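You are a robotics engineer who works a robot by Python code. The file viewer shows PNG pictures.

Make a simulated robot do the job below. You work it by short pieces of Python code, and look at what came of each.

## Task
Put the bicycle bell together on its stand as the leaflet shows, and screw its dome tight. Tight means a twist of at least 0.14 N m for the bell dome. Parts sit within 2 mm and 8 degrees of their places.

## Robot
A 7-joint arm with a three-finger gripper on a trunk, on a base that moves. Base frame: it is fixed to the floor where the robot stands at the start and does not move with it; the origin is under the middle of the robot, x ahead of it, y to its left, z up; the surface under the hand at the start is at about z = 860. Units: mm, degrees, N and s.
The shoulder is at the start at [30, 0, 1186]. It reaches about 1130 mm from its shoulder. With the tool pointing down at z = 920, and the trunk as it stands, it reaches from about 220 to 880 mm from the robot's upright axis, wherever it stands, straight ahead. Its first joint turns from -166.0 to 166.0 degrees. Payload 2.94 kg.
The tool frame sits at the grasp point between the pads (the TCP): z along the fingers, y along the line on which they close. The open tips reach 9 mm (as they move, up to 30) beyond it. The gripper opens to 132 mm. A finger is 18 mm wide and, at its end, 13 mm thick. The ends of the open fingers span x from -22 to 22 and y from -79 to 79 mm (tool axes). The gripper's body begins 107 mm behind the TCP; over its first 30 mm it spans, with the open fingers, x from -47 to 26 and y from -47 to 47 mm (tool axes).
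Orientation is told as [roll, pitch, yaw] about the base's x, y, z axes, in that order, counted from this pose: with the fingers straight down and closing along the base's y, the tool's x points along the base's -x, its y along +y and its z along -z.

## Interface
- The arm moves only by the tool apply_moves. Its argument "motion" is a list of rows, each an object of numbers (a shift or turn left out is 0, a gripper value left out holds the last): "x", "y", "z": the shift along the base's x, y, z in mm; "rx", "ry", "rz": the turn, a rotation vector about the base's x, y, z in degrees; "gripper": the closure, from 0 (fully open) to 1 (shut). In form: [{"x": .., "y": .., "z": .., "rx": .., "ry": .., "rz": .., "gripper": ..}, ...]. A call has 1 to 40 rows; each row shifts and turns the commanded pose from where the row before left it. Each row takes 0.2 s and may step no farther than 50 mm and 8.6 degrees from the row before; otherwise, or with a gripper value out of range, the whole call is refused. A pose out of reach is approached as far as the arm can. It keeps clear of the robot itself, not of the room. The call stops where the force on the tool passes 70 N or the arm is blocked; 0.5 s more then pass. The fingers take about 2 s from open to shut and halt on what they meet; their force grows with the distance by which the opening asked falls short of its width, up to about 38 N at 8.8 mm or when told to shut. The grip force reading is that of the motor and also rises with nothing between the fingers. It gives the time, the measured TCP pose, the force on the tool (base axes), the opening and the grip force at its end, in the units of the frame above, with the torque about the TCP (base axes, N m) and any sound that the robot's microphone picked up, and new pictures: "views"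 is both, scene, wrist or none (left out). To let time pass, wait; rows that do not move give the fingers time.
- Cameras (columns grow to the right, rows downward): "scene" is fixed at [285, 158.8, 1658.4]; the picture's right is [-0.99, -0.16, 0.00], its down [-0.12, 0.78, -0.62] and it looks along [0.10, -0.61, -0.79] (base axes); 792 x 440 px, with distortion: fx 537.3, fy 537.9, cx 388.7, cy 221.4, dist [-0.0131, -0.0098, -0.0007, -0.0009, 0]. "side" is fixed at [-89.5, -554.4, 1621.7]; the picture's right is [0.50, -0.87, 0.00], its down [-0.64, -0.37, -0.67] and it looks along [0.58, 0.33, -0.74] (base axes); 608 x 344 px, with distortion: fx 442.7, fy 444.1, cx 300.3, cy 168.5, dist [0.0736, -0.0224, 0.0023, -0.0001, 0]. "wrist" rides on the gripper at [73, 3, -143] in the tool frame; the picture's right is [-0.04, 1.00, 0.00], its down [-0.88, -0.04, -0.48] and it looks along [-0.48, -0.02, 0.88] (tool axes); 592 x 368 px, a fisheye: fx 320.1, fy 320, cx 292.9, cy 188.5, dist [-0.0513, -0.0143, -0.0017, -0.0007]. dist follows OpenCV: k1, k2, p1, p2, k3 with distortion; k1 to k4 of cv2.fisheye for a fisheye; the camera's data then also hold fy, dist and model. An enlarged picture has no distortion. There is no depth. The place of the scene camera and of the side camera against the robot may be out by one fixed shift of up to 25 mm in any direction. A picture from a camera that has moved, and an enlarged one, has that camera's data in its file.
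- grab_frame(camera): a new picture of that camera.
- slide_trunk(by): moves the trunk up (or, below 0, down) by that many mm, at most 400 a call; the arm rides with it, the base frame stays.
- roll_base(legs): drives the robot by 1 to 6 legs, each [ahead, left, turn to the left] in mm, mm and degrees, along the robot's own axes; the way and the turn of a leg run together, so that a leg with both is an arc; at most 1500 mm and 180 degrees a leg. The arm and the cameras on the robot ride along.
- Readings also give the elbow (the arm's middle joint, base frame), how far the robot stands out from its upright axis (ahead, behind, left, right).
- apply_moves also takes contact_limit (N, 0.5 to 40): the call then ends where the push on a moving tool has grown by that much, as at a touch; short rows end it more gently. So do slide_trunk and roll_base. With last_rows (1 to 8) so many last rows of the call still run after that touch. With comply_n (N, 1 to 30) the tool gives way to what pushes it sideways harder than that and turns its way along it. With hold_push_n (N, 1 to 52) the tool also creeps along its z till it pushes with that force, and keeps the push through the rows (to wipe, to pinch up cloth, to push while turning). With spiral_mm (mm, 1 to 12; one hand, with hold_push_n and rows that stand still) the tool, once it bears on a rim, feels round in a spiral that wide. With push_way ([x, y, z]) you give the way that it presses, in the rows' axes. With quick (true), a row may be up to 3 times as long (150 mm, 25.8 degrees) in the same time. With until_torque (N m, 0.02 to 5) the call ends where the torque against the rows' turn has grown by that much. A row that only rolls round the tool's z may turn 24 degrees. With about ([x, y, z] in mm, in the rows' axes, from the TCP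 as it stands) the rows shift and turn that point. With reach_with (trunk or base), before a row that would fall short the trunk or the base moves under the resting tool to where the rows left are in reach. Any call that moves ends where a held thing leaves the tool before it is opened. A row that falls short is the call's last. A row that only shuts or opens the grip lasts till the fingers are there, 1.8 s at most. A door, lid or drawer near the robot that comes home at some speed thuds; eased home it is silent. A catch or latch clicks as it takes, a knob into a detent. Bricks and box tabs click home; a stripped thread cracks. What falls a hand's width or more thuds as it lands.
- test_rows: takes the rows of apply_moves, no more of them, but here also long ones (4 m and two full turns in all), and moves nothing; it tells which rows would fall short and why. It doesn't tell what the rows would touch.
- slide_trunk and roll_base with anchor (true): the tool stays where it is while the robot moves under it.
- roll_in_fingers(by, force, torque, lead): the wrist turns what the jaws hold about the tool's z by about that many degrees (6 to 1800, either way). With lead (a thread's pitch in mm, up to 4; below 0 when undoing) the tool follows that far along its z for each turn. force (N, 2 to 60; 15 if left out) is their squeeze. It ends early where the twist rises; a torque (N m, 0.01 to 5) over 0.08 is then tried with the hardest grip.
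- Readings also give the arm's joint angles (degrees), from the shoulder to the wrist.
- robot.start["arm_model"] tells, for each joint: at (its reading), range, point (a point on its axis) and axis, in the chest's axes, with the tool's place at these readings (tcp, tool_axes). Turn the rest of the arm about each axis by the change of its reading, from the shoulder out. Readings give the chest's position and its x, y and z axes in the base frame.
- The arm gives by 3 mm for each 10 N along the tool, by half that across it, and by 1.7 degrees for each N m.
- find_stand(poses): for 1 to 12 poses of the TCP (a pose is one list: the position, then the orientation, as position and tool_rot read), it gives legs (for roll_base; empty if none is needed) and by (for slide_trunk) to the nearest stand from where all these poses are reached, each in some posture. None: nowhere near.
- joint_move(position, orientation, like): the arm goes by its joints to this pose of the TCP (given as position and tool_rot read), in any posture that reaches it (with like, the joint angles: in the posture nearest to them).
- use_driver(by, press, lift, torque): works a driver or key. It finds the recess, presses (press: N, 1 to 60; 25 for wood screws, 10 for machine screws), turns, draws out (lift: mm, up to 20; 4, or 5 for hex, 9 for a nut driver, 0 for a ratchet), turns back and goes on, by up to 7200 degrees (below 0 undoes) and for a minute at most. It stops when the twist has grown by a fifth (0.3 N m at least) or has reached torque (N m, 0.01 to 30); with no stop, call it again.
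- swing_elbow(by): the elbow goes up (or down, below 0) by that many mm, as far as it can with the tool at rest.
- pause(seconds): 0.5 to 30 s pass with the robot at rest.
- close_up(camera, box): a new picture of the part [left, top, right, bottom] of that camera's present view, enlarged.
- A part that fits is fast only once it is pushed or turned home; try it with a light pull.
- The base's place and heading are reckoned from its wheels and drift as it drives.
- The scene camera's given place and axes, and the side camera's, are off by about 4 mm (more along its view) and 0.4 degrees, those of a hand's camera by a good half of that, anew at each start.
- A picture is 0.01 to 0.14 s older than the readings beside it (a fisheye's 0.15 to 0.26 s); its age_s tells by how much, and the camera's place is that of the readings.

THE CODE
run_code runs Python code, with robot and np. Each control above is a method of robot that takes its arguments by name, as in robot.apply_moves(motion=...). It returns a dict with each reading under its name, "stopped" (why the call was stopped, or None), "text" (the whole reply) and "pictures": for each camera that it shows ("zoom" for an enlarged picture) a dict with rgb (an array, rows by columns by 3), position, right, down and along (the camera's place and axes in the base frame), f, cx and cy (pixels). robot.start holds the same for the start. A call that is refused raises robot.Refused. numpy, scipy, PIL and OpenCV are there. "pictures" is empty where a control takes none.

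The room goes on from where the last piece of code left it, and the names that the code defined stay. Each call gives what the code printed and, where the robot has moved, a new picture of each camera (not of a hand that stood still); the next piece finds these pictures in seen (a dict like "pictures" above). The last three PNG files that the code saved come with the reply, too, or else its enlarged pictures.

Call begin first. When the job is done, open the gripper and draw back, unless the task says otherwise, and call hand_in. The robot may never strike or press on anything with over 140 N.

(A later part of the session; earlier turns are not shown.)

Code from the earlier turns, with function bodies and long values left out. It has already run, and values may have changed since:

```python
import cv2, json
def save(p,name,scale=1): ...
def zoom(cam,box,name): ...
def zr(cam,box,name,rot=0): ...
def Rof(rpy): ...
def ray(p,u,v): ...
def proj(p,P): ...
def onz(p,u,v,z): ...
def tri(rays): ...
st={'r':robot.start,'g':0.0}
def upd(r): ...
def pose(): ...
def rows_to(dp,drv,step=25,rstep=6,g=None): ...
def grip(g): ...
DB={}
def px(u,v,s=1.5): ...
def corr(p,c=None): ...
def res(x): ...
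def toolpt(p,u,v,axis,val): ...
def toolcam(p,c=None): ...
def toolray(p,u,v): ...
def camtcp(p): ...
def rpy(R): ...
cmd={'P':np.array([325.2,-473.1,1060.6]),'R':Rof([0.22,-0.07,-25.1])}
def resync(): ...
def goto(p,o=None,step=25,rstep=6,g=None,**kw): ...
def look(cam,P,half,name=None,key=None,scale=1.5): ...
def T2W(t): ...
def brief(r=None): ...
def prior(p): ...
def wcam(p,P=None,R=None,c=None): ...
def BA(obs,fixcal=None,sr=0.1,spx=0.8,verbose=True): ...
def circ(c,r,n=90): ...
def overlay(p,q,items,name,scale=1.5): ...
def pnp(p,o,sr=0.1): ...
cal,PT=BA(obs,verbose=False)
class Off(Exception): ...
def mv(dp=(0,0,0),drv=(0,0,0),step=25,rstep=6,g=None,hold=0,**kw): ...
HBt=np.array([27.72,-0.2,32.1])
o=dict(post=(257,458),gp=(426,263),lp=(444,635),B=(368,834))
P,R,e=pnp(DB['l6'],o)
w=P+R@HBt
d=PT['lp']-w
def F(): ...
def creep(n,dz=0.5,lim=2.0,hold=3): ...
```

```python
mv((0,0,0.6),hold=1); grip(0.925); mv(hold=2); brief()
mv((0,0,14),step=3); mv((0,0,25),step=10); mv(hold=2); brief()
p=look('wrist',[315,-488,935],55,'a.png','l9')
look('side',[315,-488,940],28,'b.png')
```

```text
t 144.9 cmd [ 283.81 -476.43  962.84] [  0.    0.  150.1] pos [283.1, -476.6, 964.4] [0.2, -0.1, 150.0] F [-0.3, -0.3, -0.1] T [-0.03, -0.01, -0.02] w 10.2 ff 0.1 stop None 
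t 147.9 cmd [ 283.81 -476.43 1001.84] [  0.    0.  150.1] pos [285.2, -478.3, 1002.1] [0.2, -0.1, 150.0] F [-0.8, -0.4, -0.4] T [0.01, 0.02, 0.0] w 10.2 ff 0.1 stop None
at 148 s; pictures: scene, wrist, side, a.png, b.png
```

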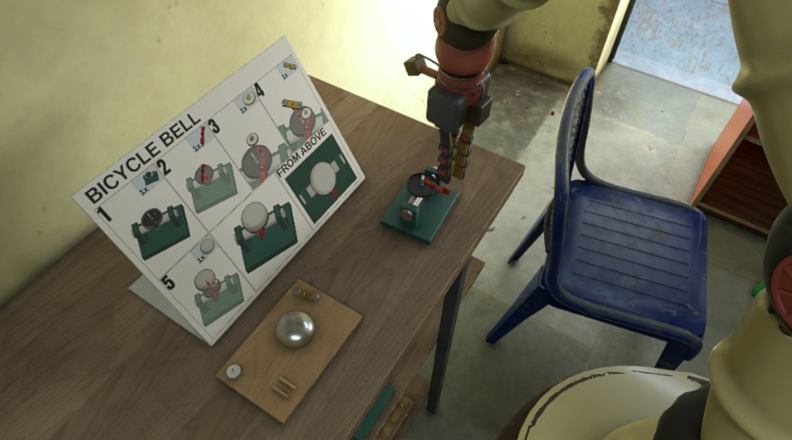

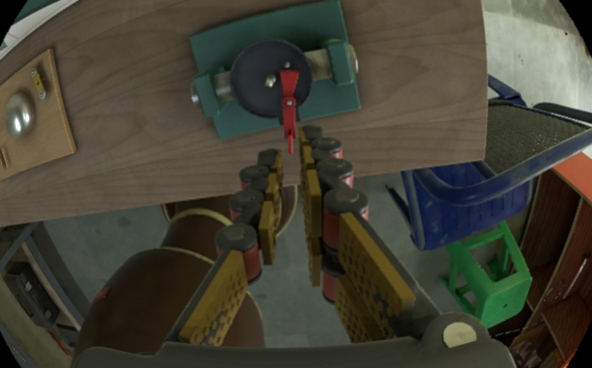

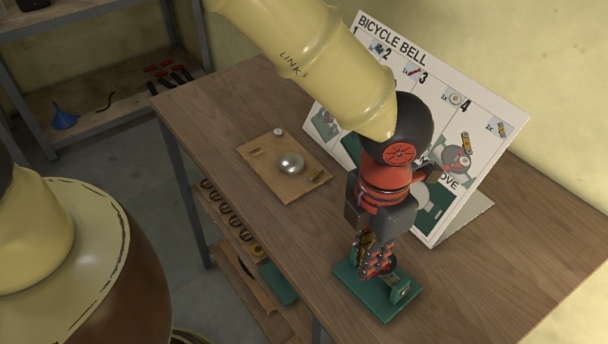

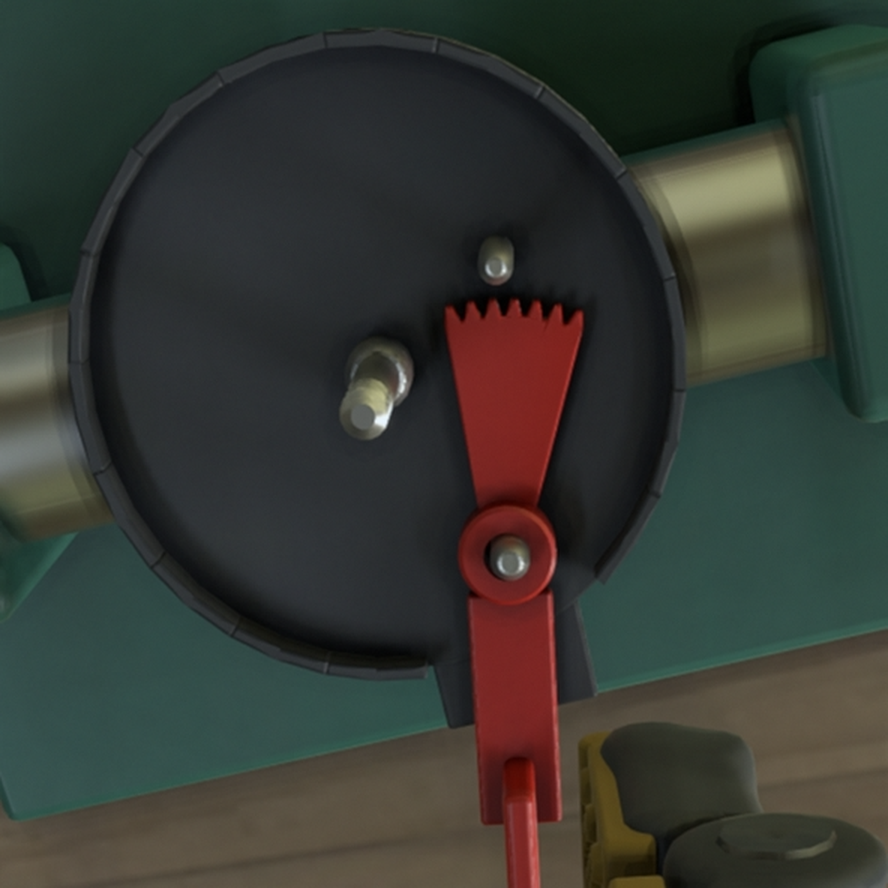

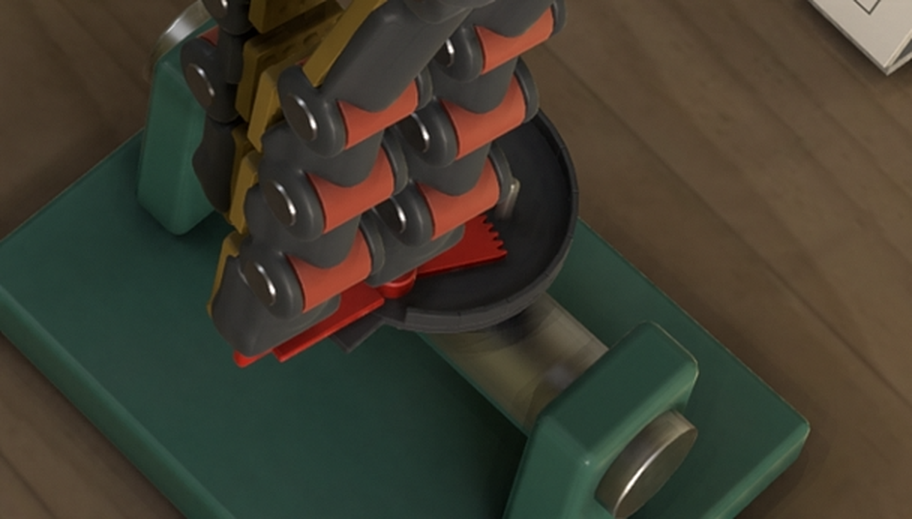

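```python
mv((0,0,30),step=15)
mv(drv=(0,0,92),rstep=8); mv(drv=(0,0,92.9),rstep=8); brief()
G=PT['gear']
goto([480,-200,1030],g=0.765,step=30); goto([G[0],G[1],960],step=20); goto([G[0],G[1],925],step=10); mv(hold=2); brief()
p=look('wrist',T2W([0,0,46]),45,'a.png','g0')
overlay(p,wcam(p),[(PT[n][None],(0,255,0)) for n in ['gear','tc']]+[(circ([*G[:2],875.8],10.6),(255,0,0))],'a.png')
```

```text
t 154.6 cmd [ 283.81 -476.43 1031.84] [  0.   0. -25.] pos [284.4, -477.9, 1032.9] [0.0, 0.3, -24.9] F [0.0, -0.8, 0.4] T [0.03, 0.03, 0.01] w 10.2 ff 0.1 stop None 
t 162.1 cmd [ 566.39 -133.31  925.  ] [  0.   0. -25.] pos [567.2, -134.8, 924.2] [0.0, 0.4, -24.9] F [0.6, 0.5, 0.9] T [0.01, 0.02, -0.03] w 30.7 ff 0.0 stop None
at 162 s; pictures: scene, wrist, side, a.png
```

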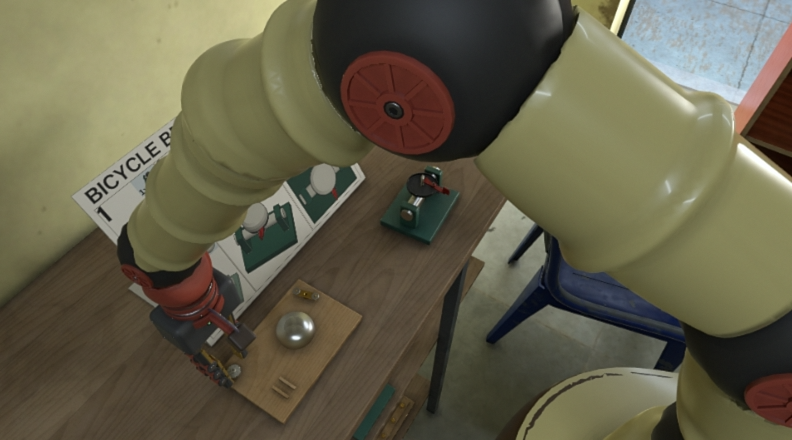

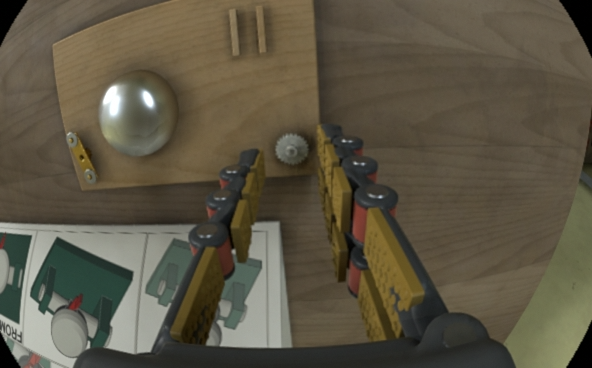

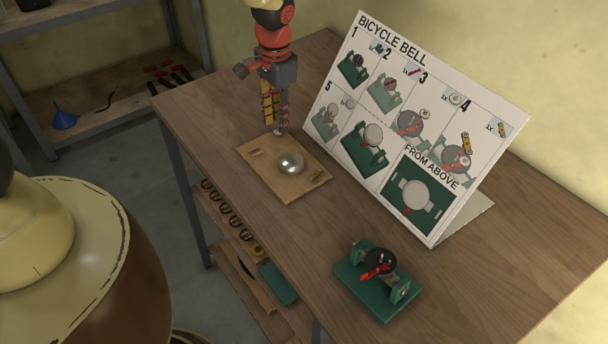

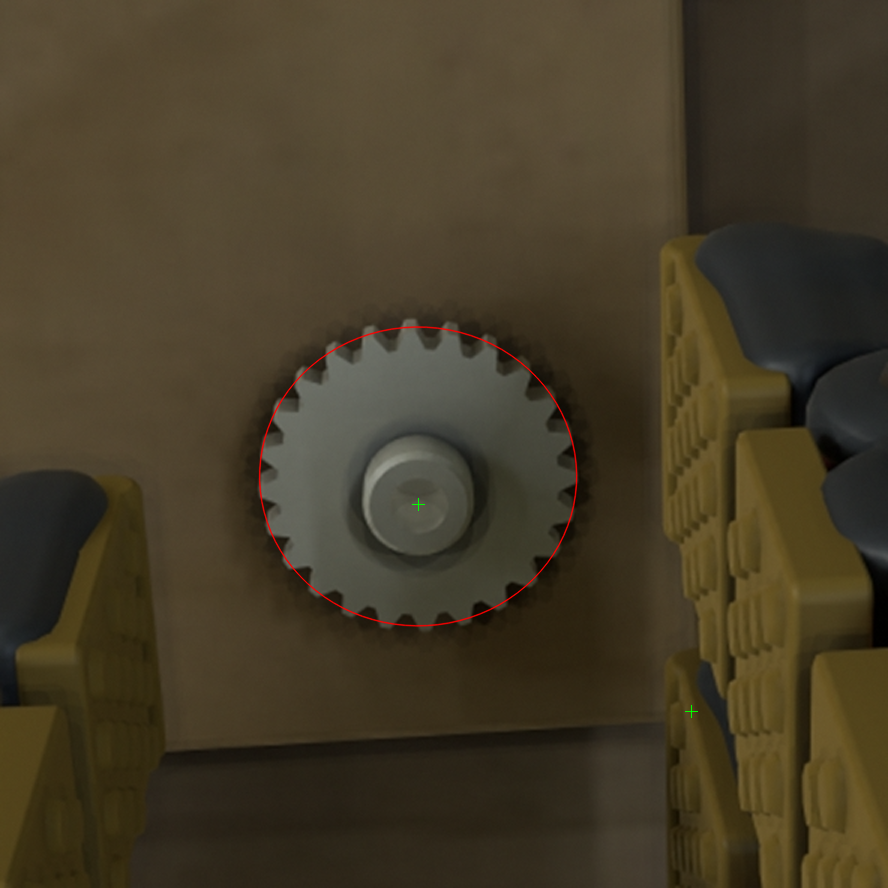

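```python
P,R,e=pnp(DB['g0'],dict(gear=(419,506))); print(P,R.T@(G-P))
d=G-P
mv((d[0],d[1],0)); mv((0,0,901.3-P[2]),step=4); mv(hold=2); brief()
p=look('wrist',T2W([0,0,26]),45,'a.png','g1')
print(prior(p)[0])
look('side',G,22,'b.png')
```

```text
[ 566.72 -134.18  924.32] [ 0.44  0.63 44.02]
t 164.9 cmd [ 566.05 -132.43  901.98] [  0.   0. -25.] pos [567.6, -134.2, 900.9] [0.0, 0.4, -24.9] F [-0.1, -0.3, -0.3] T [-0.03, 0.0, 0.01] w 30.7 ff 0.1 stop None 
[ 566.52 -133.61  901.61]
at 165 s; pictures: scene, wrist, side, a.png, b.png
```

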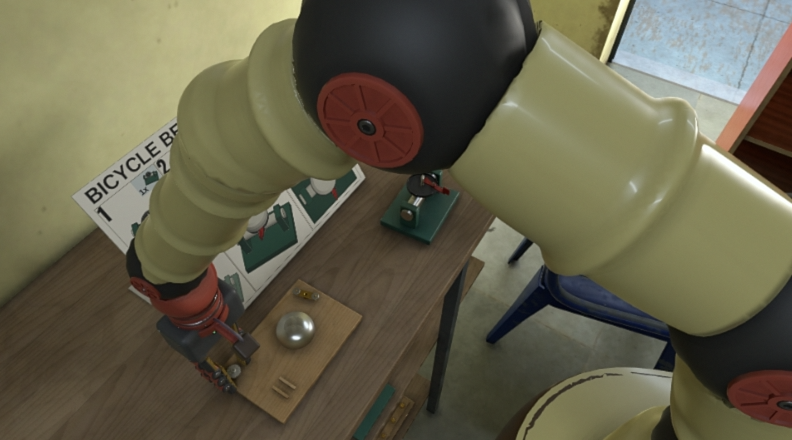

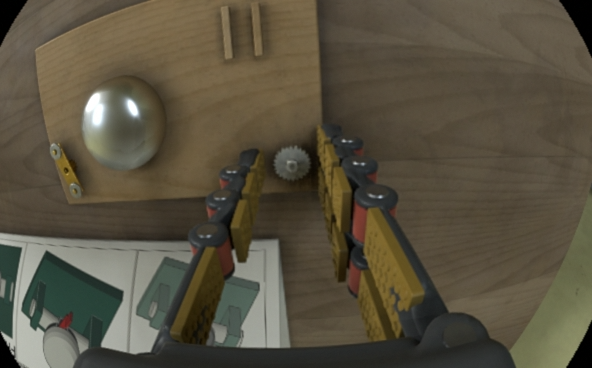

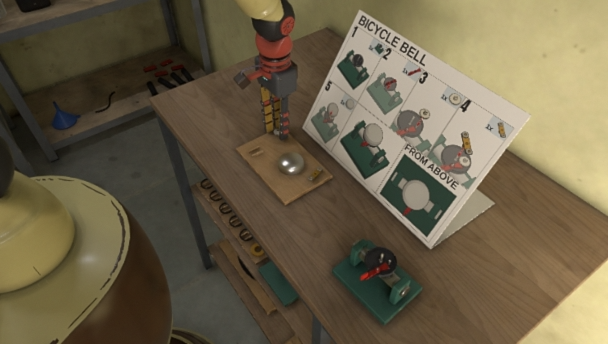

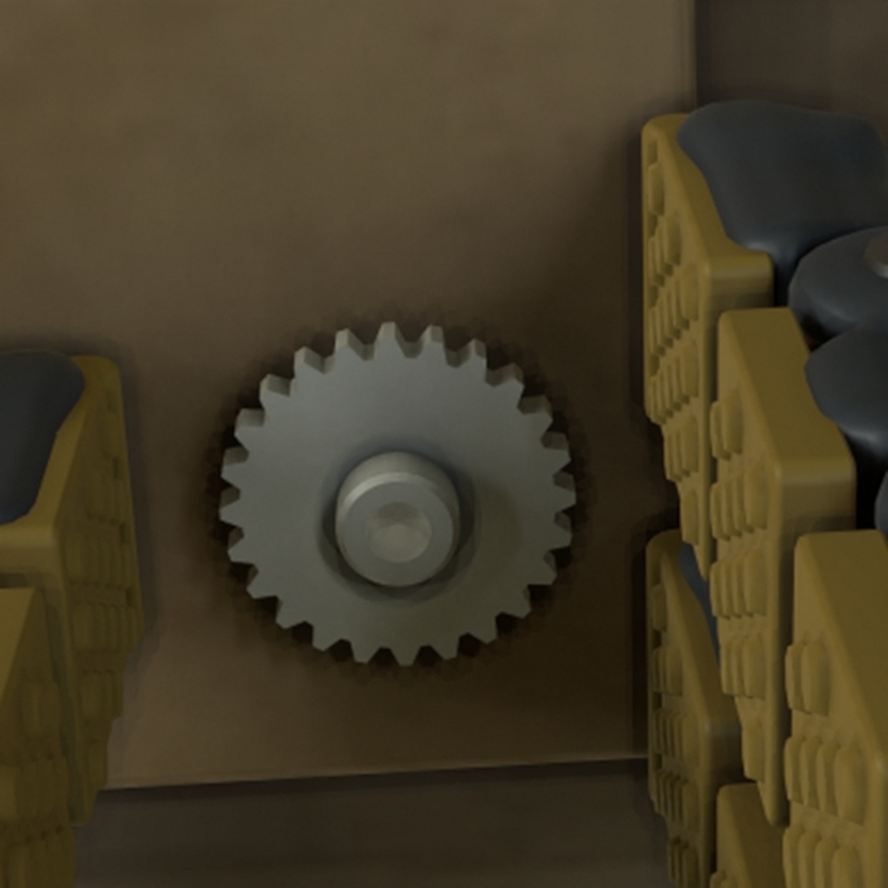

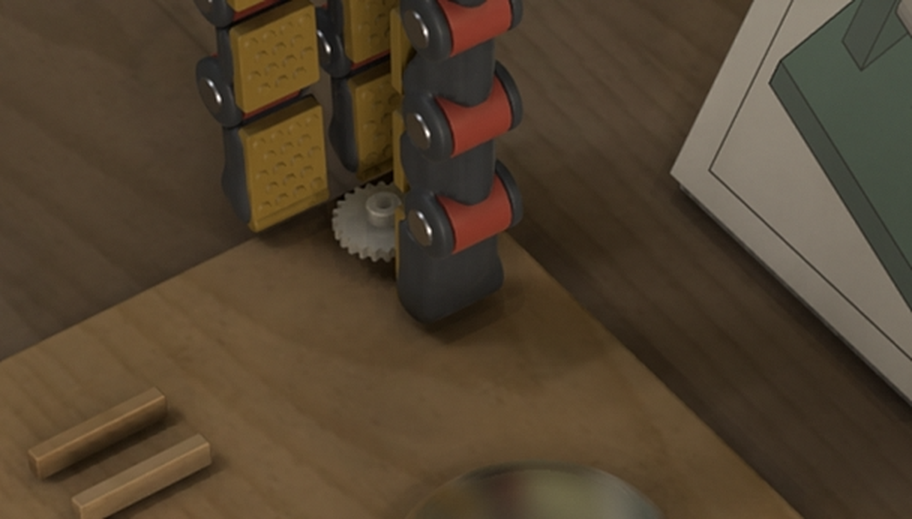

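```python
t=toolpt(DB['g1'],398,532,2,21.2); print(t)
dw=cmd['R']@np.array([t[0],t[1]+0.4,0]); print(dw)
mv((dw[0],dw[1],-0.3)); mv(hold=2)
grip(0.88); mv(hold=3); brief()
p=look('wrist',T2W([0,0,26]),45,'a.png','g2'); print(prior(p)[0])
```

```text
[ 0.37  0.55 21.2 ]
[ 0.07  1.02 -0.  ]
t 168.0 cmd [ 566.12 -131.41  901.68] [  0.   0. -25.] pos [566.4, -132.9, 900.4] [0.0, 0.4, -24.9] F [0.4, -0.3, 1.8] T [-0.06, -0.05, 0.01] w 17.2 ff 5.9 stop None 
[ 566.34 -132.34  901.31]
at 168 s; pictures: scene, wrist, side, a.png
```

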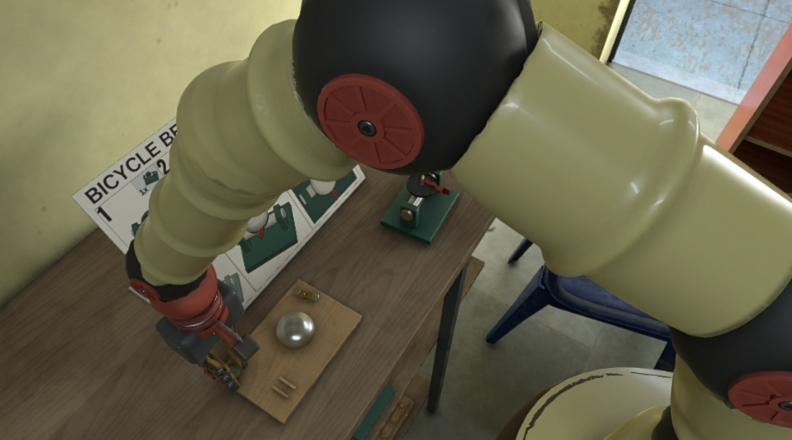

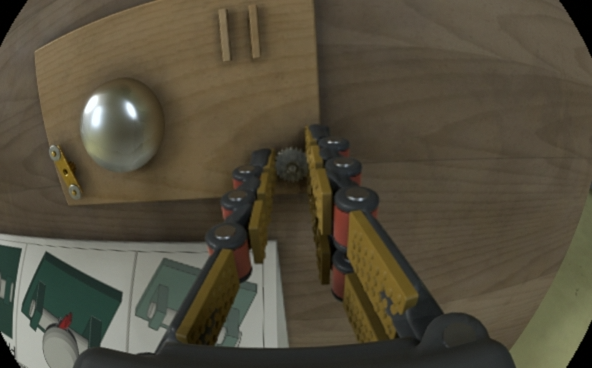

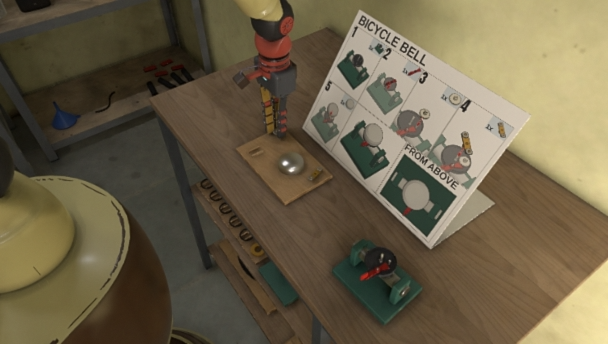

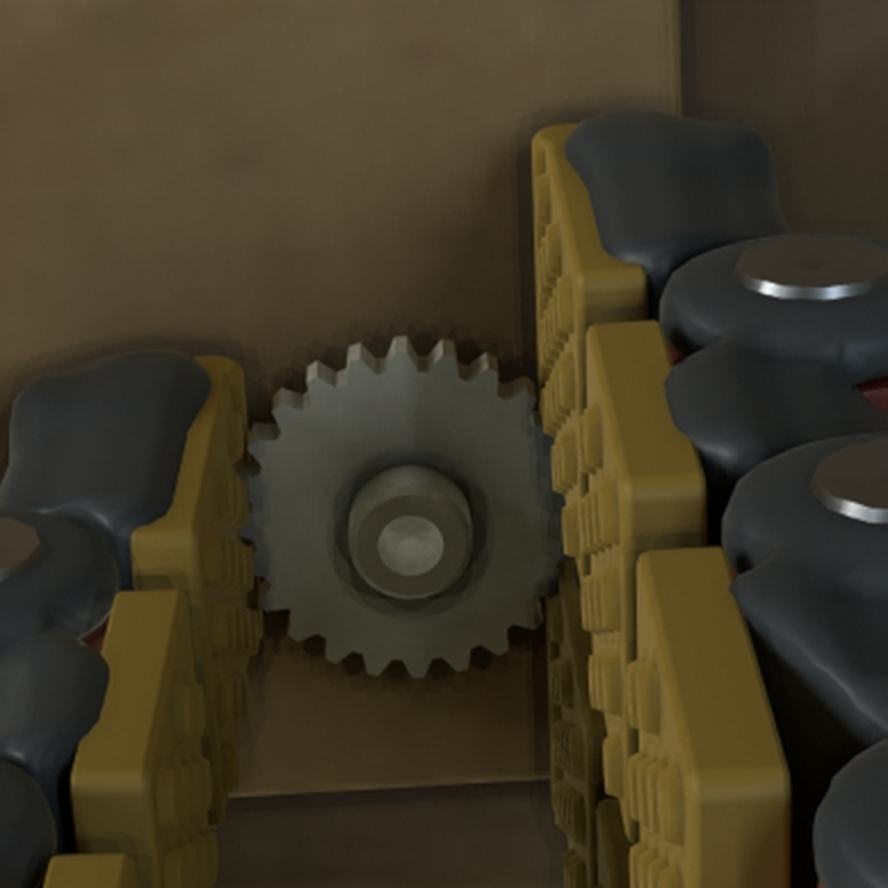

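```python
grip(0.905); mv(hold=3); brief()
mv((0,0,8),step=2); mv((0,0,50),step=12); mv(hold=2); brief()
p=look('wrist',T2W([0,0,26]),45,'a.png','g3')
look('side',T2W([0,0,26]),20,'b.png')
look('scene',T2W([0,0,26]),25,'c.png')
```

```text
t 169.7 cmd [ 566.12 -131.41  901.68] [  0.   0. -25.] pos [566.4, -133.1, 900.3] [0.0, 0.5, -25.0] F [0.0, 0.7, 1.0] T [0.02, -0.01, 0.04] w 17.2 ff 16.7 stop None 
t 172.9 cmd [ 566.12 -131.41  959.68] [  0.   0. -25.] pos [566.2, -133.2, 957.4] [0.1, 0.4, -25.0] F [-0.6, 0.0, 0.4] T [0.0, -0.02, 0.04] w 17.2 ff 17.3 stop None
at 173 s; pictures: scene, wrist, side, a.png, b.png, c.png
```

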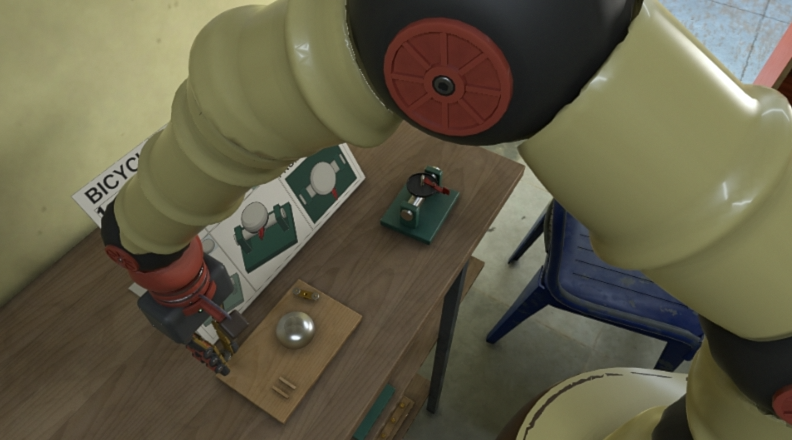

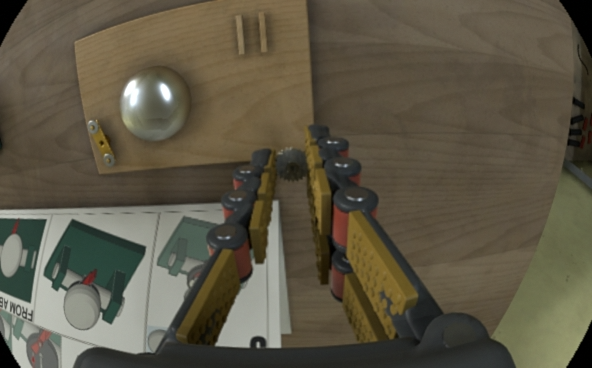

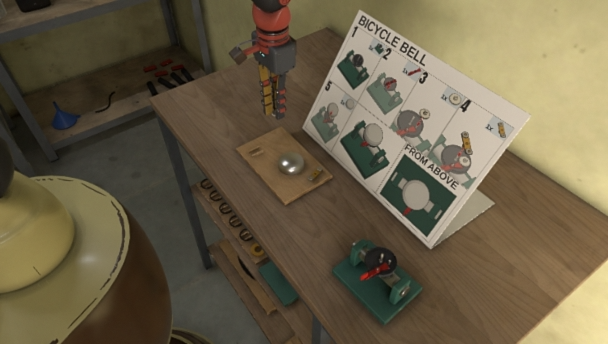

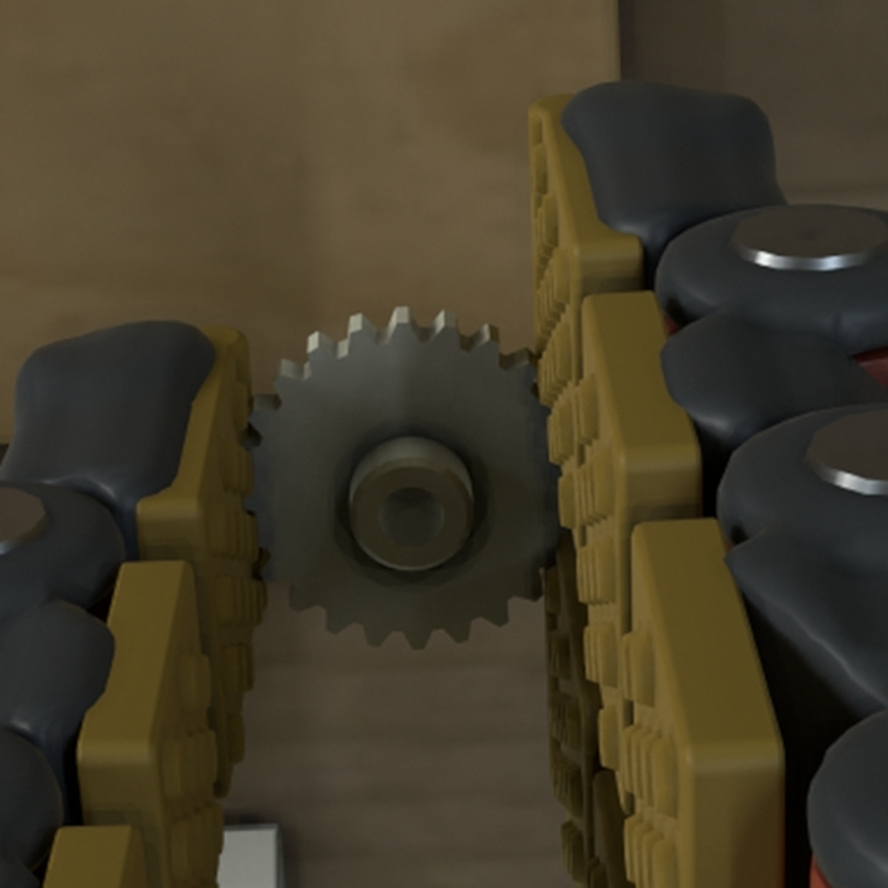

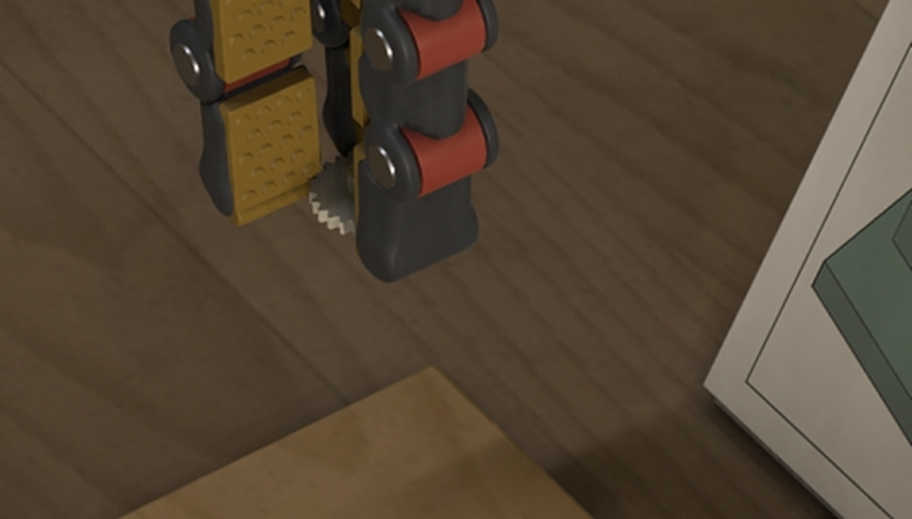

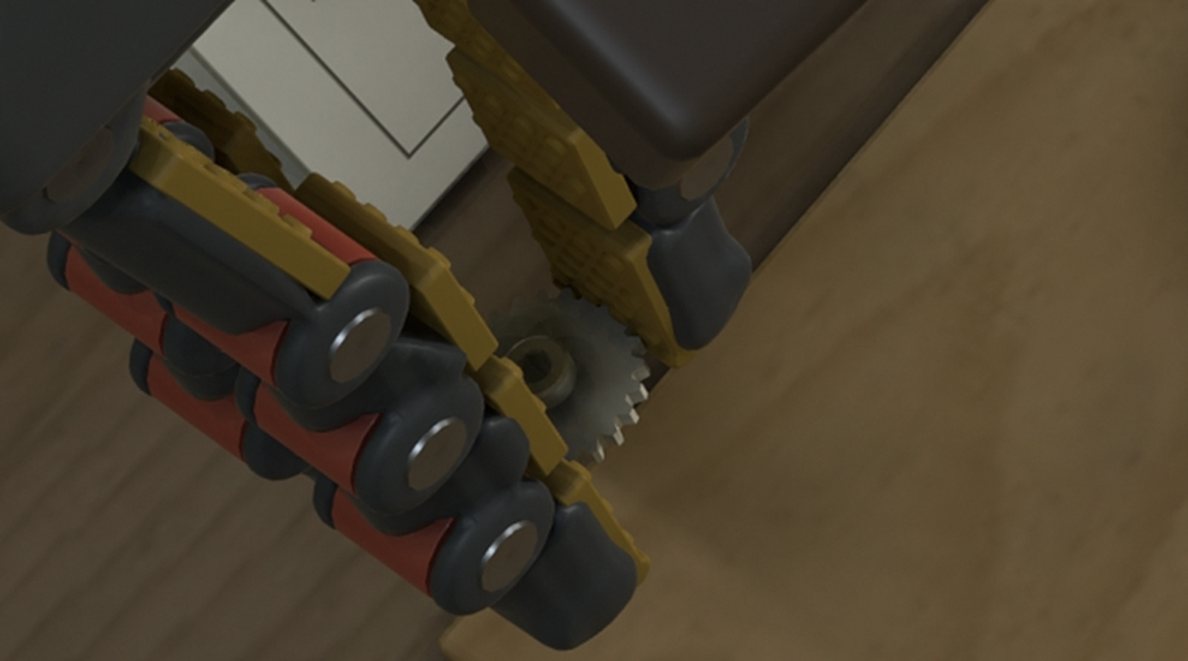

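```python
print(toolpt(DB['g2'],411,546,2,20.7),toolpt(DB['g3'],412,517,2,20.7))
Gt=toolpt(DB['g3'],412,517,2,20.7); GBt=Gt+[0,0,12.3]
goto([480,-200,1030],step=25)
gp=PT['gp']
goto([gp[0],gp[1],1030],[0,-0.3,-79.5],step=25); goto([gp[0],gp[1]+1,995],step=8); mv(hold=2); brief()
p=look('wrist',T2W([10,0,45]),55,'a.png','g4')
overlay(p,wcam(p),[(PT[n][None],(0,255,0)) for n in ['post','lp','gp','A','B']],'b.png')
```

```text
[-0.31  0.72 20.7 ] [-0.38  0.74 20.7 ]
t 180.6 cmd [ 330.32 -503.04  995.  ] [ -0.   -0.3 -79.5] pos [329.6, -504.1, 994.2] [0.0, -0.3, -79.4] F [0.2, 0.5, -0.4] T [0.01, -0.01, -0.03] w 17.2 ff 16.7 stop None
at 181 s; pictures: scene, wrist, side, a.png, b.png
```

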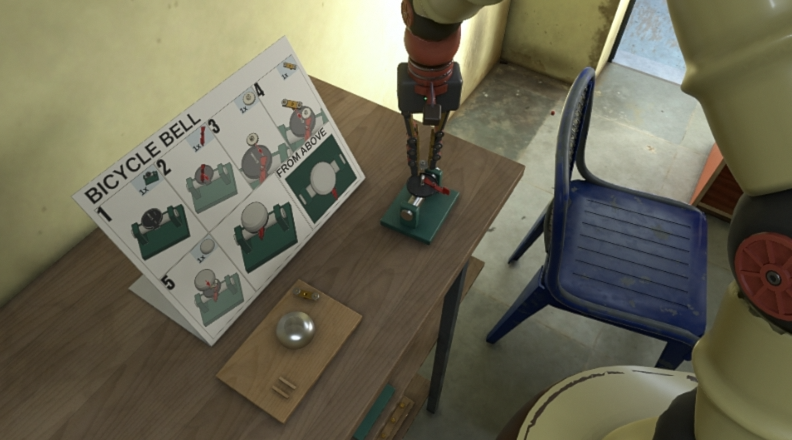

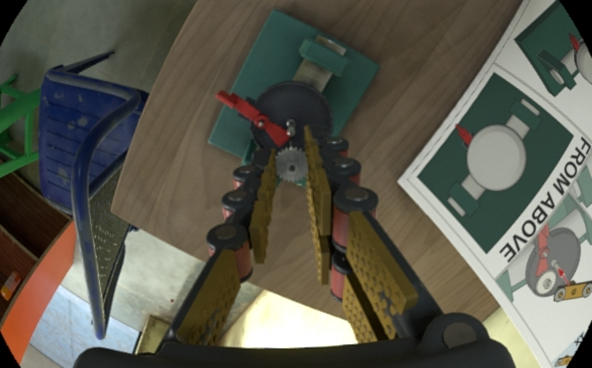

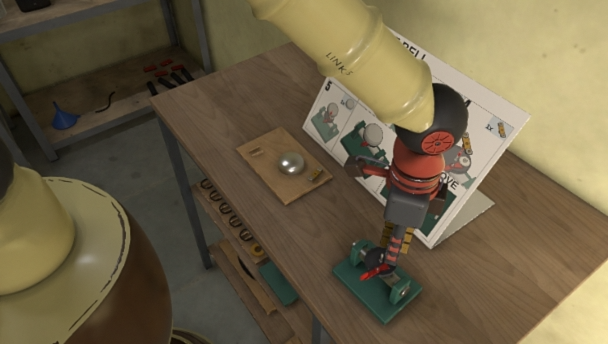

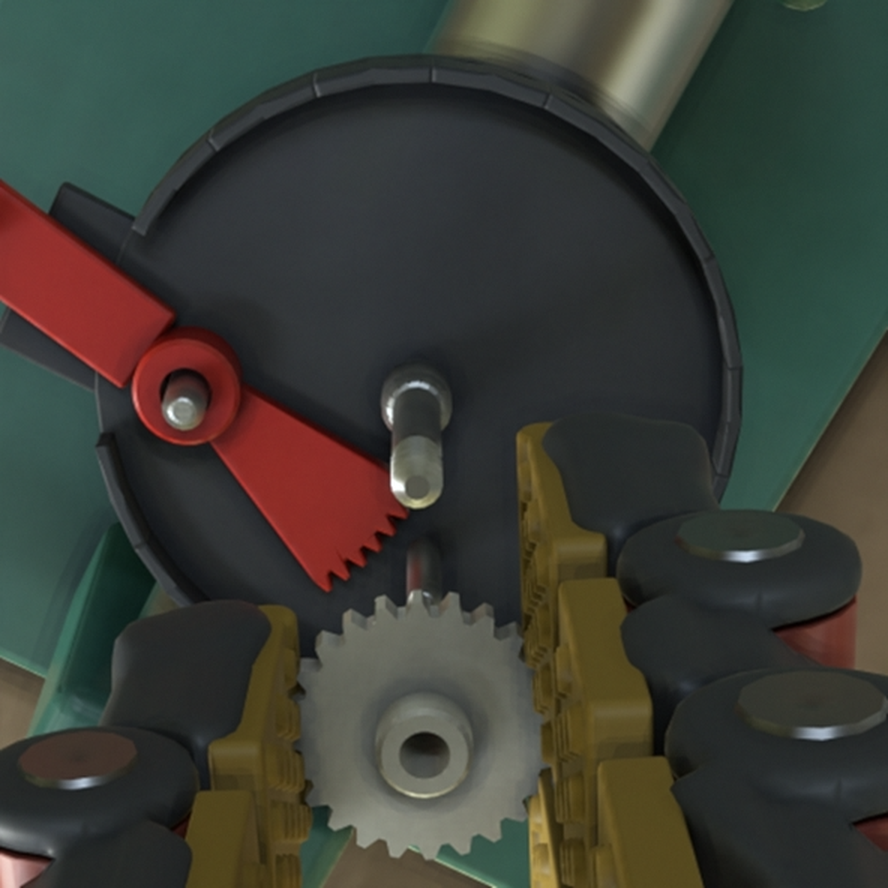

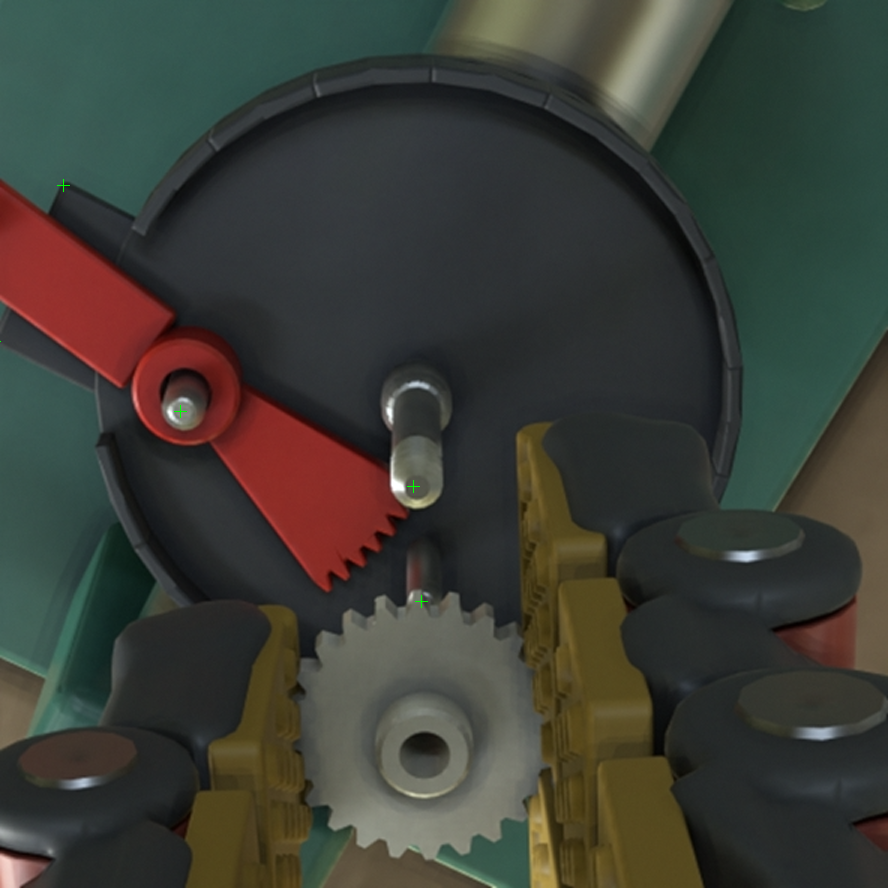

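```python
def big(p): return cv2.resize(np.ascontiguousarray(p['rgb']).astype(np.uint8),None,fx=1.5,fy=1.5,interpolation=cv2.INTER_CUBIC)
def track(ref,oref,p,names=None,h=26,sw=40):
    A=cv2.cvtColor(big(ref),cv2.COLOR_RGB2GRAY).astype(np.float32); B=cv2.cvtColor(big(p),cv2.COLOR_RGB2GRAY).astype(np.float32)
    qa,qb=wcam(ref),wcam(p); out={}
    for n in names or oref:
        X=PT[n]; sa=qa['f']/((X-qa['position'])@qa['along']); sb=qb['f']/((X-qb['position'])@qb['along']); s=sb/sa
        u,v=oref[n]; M=np.float32([[s,0,h-s*u],[0,s,h-s*v]])
        T=cv2.warpAffine(A,M,(2*h+1,2*h+1),flags=cv2.INTER_CUBIC)
        c=np.round((proj(qb,X)[0]+0.5)*1.5-0.5).astype(int)
        x0,y0=max(c[0]-h-sw,0),max(c[1]-h-sw,0)
        W=B[y0:c[1]+h+sw+1,x0:c[0]+h+sw+1]
        if min(W.shape)<2*h+3: continue
        m=cv2.matchTemplate(W,T,cv2.TM_CCOEFF_NORMED); _,mx,_,loc=cv2.minMaxLoc(m)
        if mx>0.7: out[n]=(x0+loc[0]+h,y0+loc[1]+h)
        else: print('lost',n,mx)
    return out
og=dict(post=(417,487),lp=(183,411),B=(65,183),gp=(424,602))
P,R,e=pnp(DB['g4'],og); print(P,rpy(R),e); print(toolpt(DB['g4'],424,755,2,20.7))
w=P+R@GBt; d=PT['gp']+[0,0,1.5]-w; print(w,d)
mv((d[0],d[1],0)); 
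for dz in [d[2]/2,d[2]/2,0,0]:
    mv((0,0,dz),step=3,hold=2)
    p=look('wrist',T2W([14,0,38]),55,None,'g5')
    o=track(DB['g4'],og,p,['post','lp','B']); P,R,e=pnp(p,o); w=P+R@GBt; dd=PT['gp']-w; print(o,P,e,dd,F())
    if np.linalg.norm(dd[:2])>0.2: mv((dd[0],dd[1],0),hold=1)
    elif dz==0: break
p=look('wrist',T2W([14,0,38]),55,None,'g5'); o=track(DB['g4'],og,p,['post','lp','B']); P,R,e=pnp(p,o); print(PT['gp']-(P+R@GBt))
overlay(p,wcam(p,P,R),[(PT[n][None],(0,255,0)) for n in ['post','lp','gp','A','B']]+[((P+R@GBt)[None],(255,0,0)),((P+R@Gt)[None],(255,0,0))],'a.png')
look('scene',PT['gp'],20,'b.png'); look('side',PT['gp'],20,'c.png')
```

```text
[ 329.61 -504.21  994.04] [  0.05  -0.32 -79.37] [-0.31 -0.31 -0.24  0.    0.35  0.55  0.18 -0.26]
[-0.27  0.61 20.7 ]
[ 330.47 -504.61  961.04] [ -0.15   0.58 -16.27]
lost post 0.6275197267532349
{'lp': (np.int64(199), np.int64(456)), 'B': (np.int64(77), np.int64(219))} [ 328.98 -503.72  986.07] [-0.41 -0.64  0.24  0.7 ] [ 0.48  0.11 -9.8 ] [ 0.31 -0.4   0.21]
lost post 0.5705332159996033
{'lp': (np.int64(175), np.int64(497)), 'B': (48, np.int64(252))} [ 329.55 -503.61  977.87] [-0.56 -0.4   0.42  0.43] [-0.08 -0.   -1.6 ] [-0.02 -0.19 -0.5 ]
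lost post 0.5527426600456238
{'lp': (np.int64(182), np.int64(495)), 'B': (55, np.int64(250))} [ 329.61 -503.73  977.95] [-0.57 -0.39  0.43  0.45] [-0.14  0.12 -1.68] [-0.04  0.4   0.06]
lost post 0.5543906092643738
[-0.14  0.12 -1.68]
at 185 s; pictures: scene, wrist, side, a.png, b.png, c.png
```

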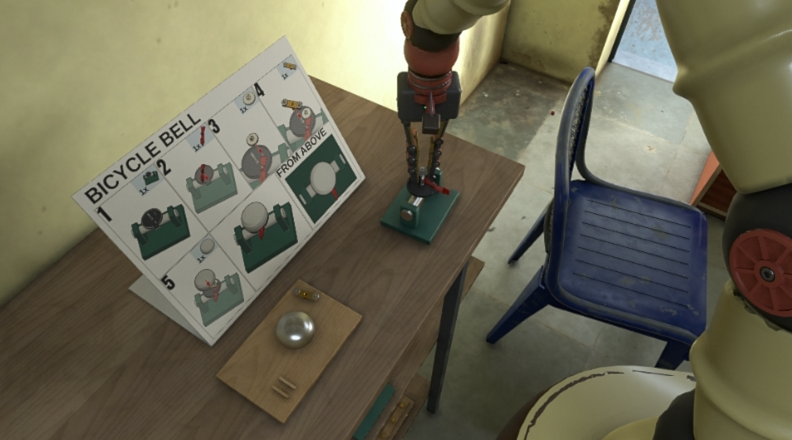

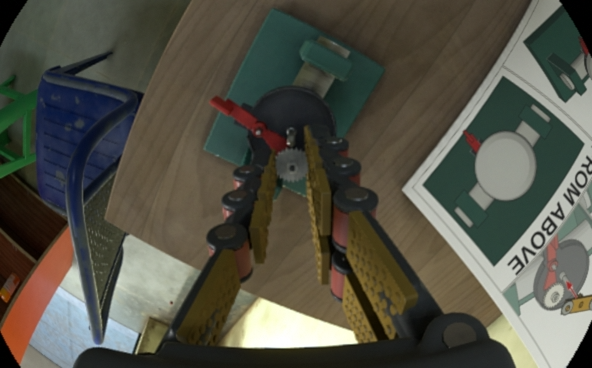

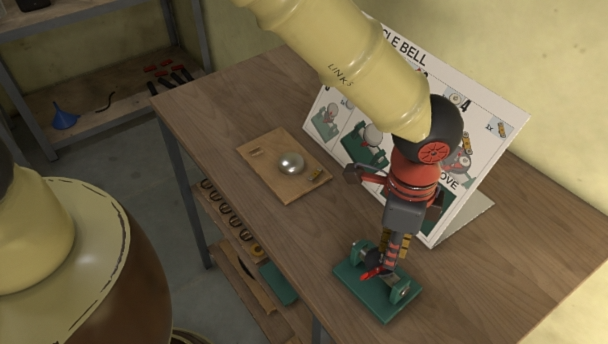

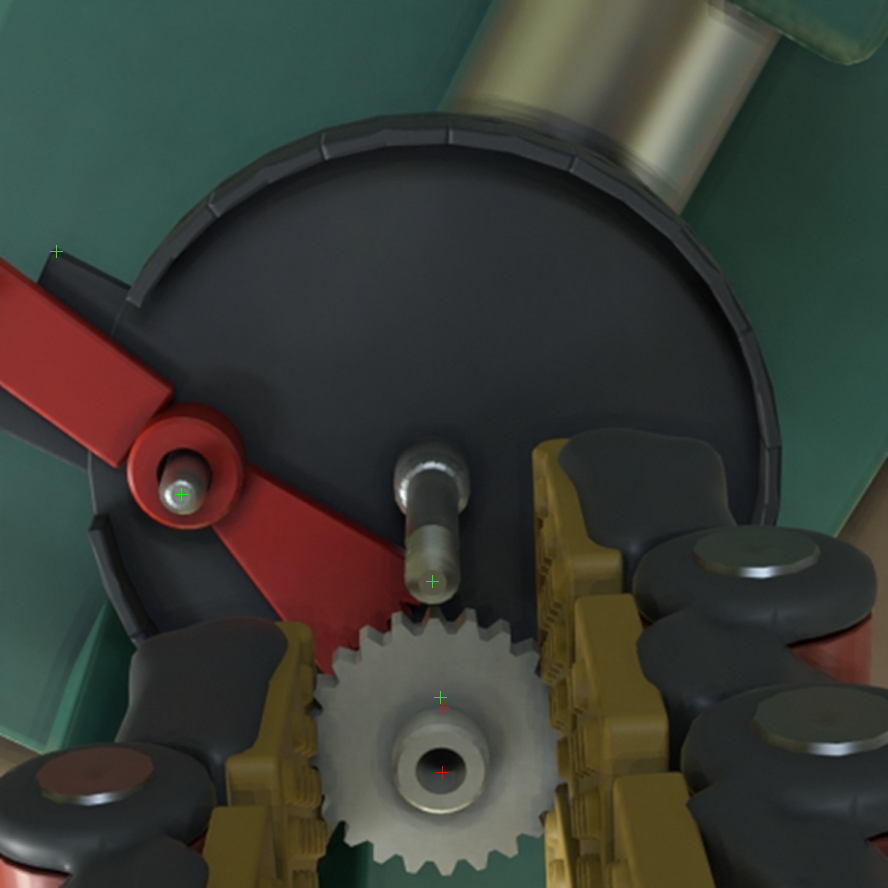

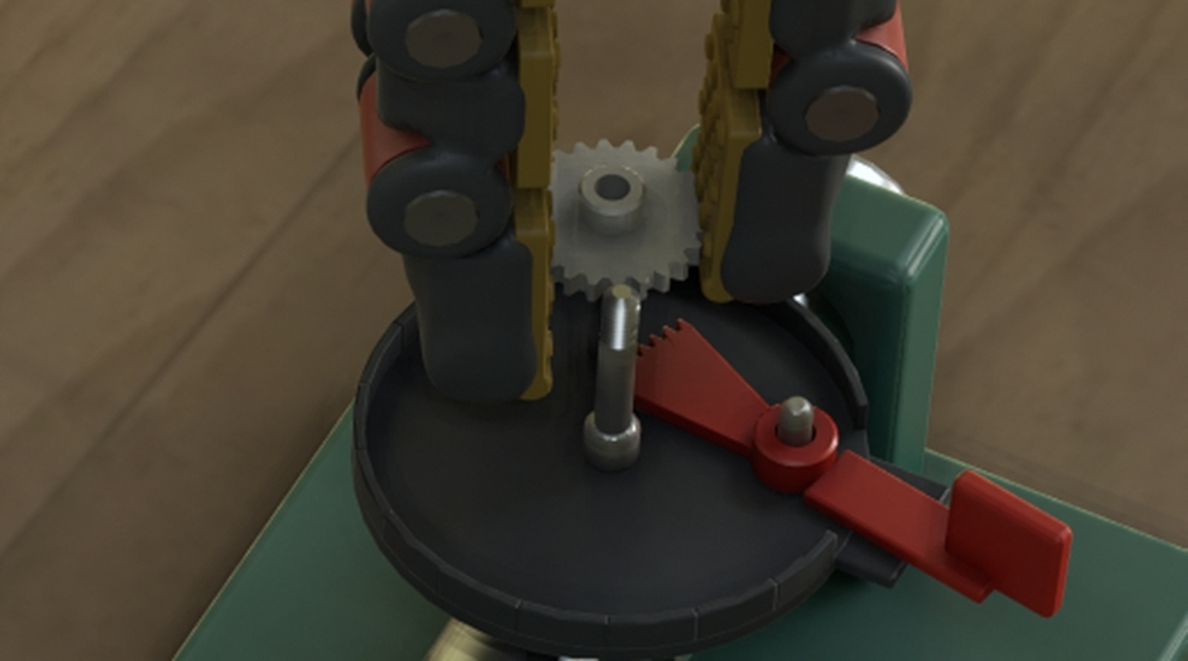

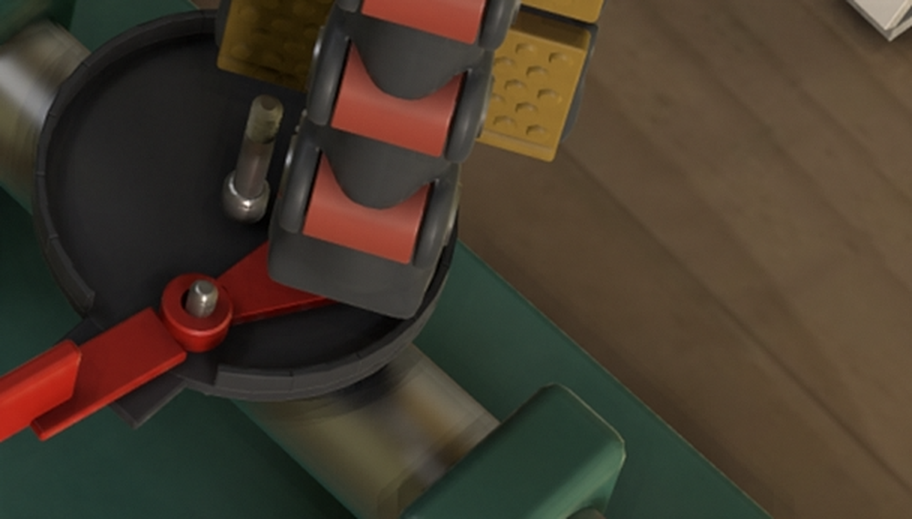

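```python
zs=cmd['P'][2]; print(zs)
ok=creep(14,lim=2.0)
p=look('wrist',T2W([14,0,38]),55,None,'g6'); o=track(DB['g4'],og,p,['lp','B']); P,R,e=pnp(p,o); print(P,PT['gp']-(P+R@GBt))
overlay(p,wcam(p,P,R),[(PT[n][None],(0,255,0)) for n in ['post','lp','gp','A','B']]+[((P+R@GBt)[None],(255,0,0)),((P+R@Gt)[None],(255,0,0))],'a.png')
```

```text
978.7276756859205
978.2 [328.4, -502.9, 976.7] [-0.29 -0.26 -0.19] 
977.7 [328.4, -503.0, 976.6] [-0.14 -0.1  -0.03] 
977.2 [330.1, -502.5, 976.7] [-0.28  0.02 -0.22] 
976.7 [330.0, -502.8, 976.9] [0.05 0.01 0.21] 
976.2 [330.6, -504.0, 975.9] [ 0.43  0.1  -0.24] 
975.7 [330.0, -504.0, 973.7] [ 0.05 -0.11  0.13] 
975.2 [330.0, -504.0, 973.7] [ 0.31 -0.15 -0.19] 
974.7 [330.3, -503.7, 972.6] [-2.54 -0.17 -0.13] 
974.2 [330.4, -504.4, 971.1] [-0.63 -0.24 -0.26] 
973.7 [330.3, -504.7, 971.2] [ 0.19 -0.22  0.22] 
973.2 [330.3, -503.4, 971.9] [-0.13 -0.13 -0.12] 
972.7 [330.3, -503.4, 971.8] [-0.11  0.2  -0.05] 
972.2 [329.2, -504.1, 970.4] [-0.36  0.32  0.01] 
971.7 [328.3, -504.7, 970.4] [0.09 0.52 0.06] 
[ 329.64 -503.85  971.19] [-0.12  0.18  5.08]
at 198 s; pictures: scene, wrist, side, a.png
```

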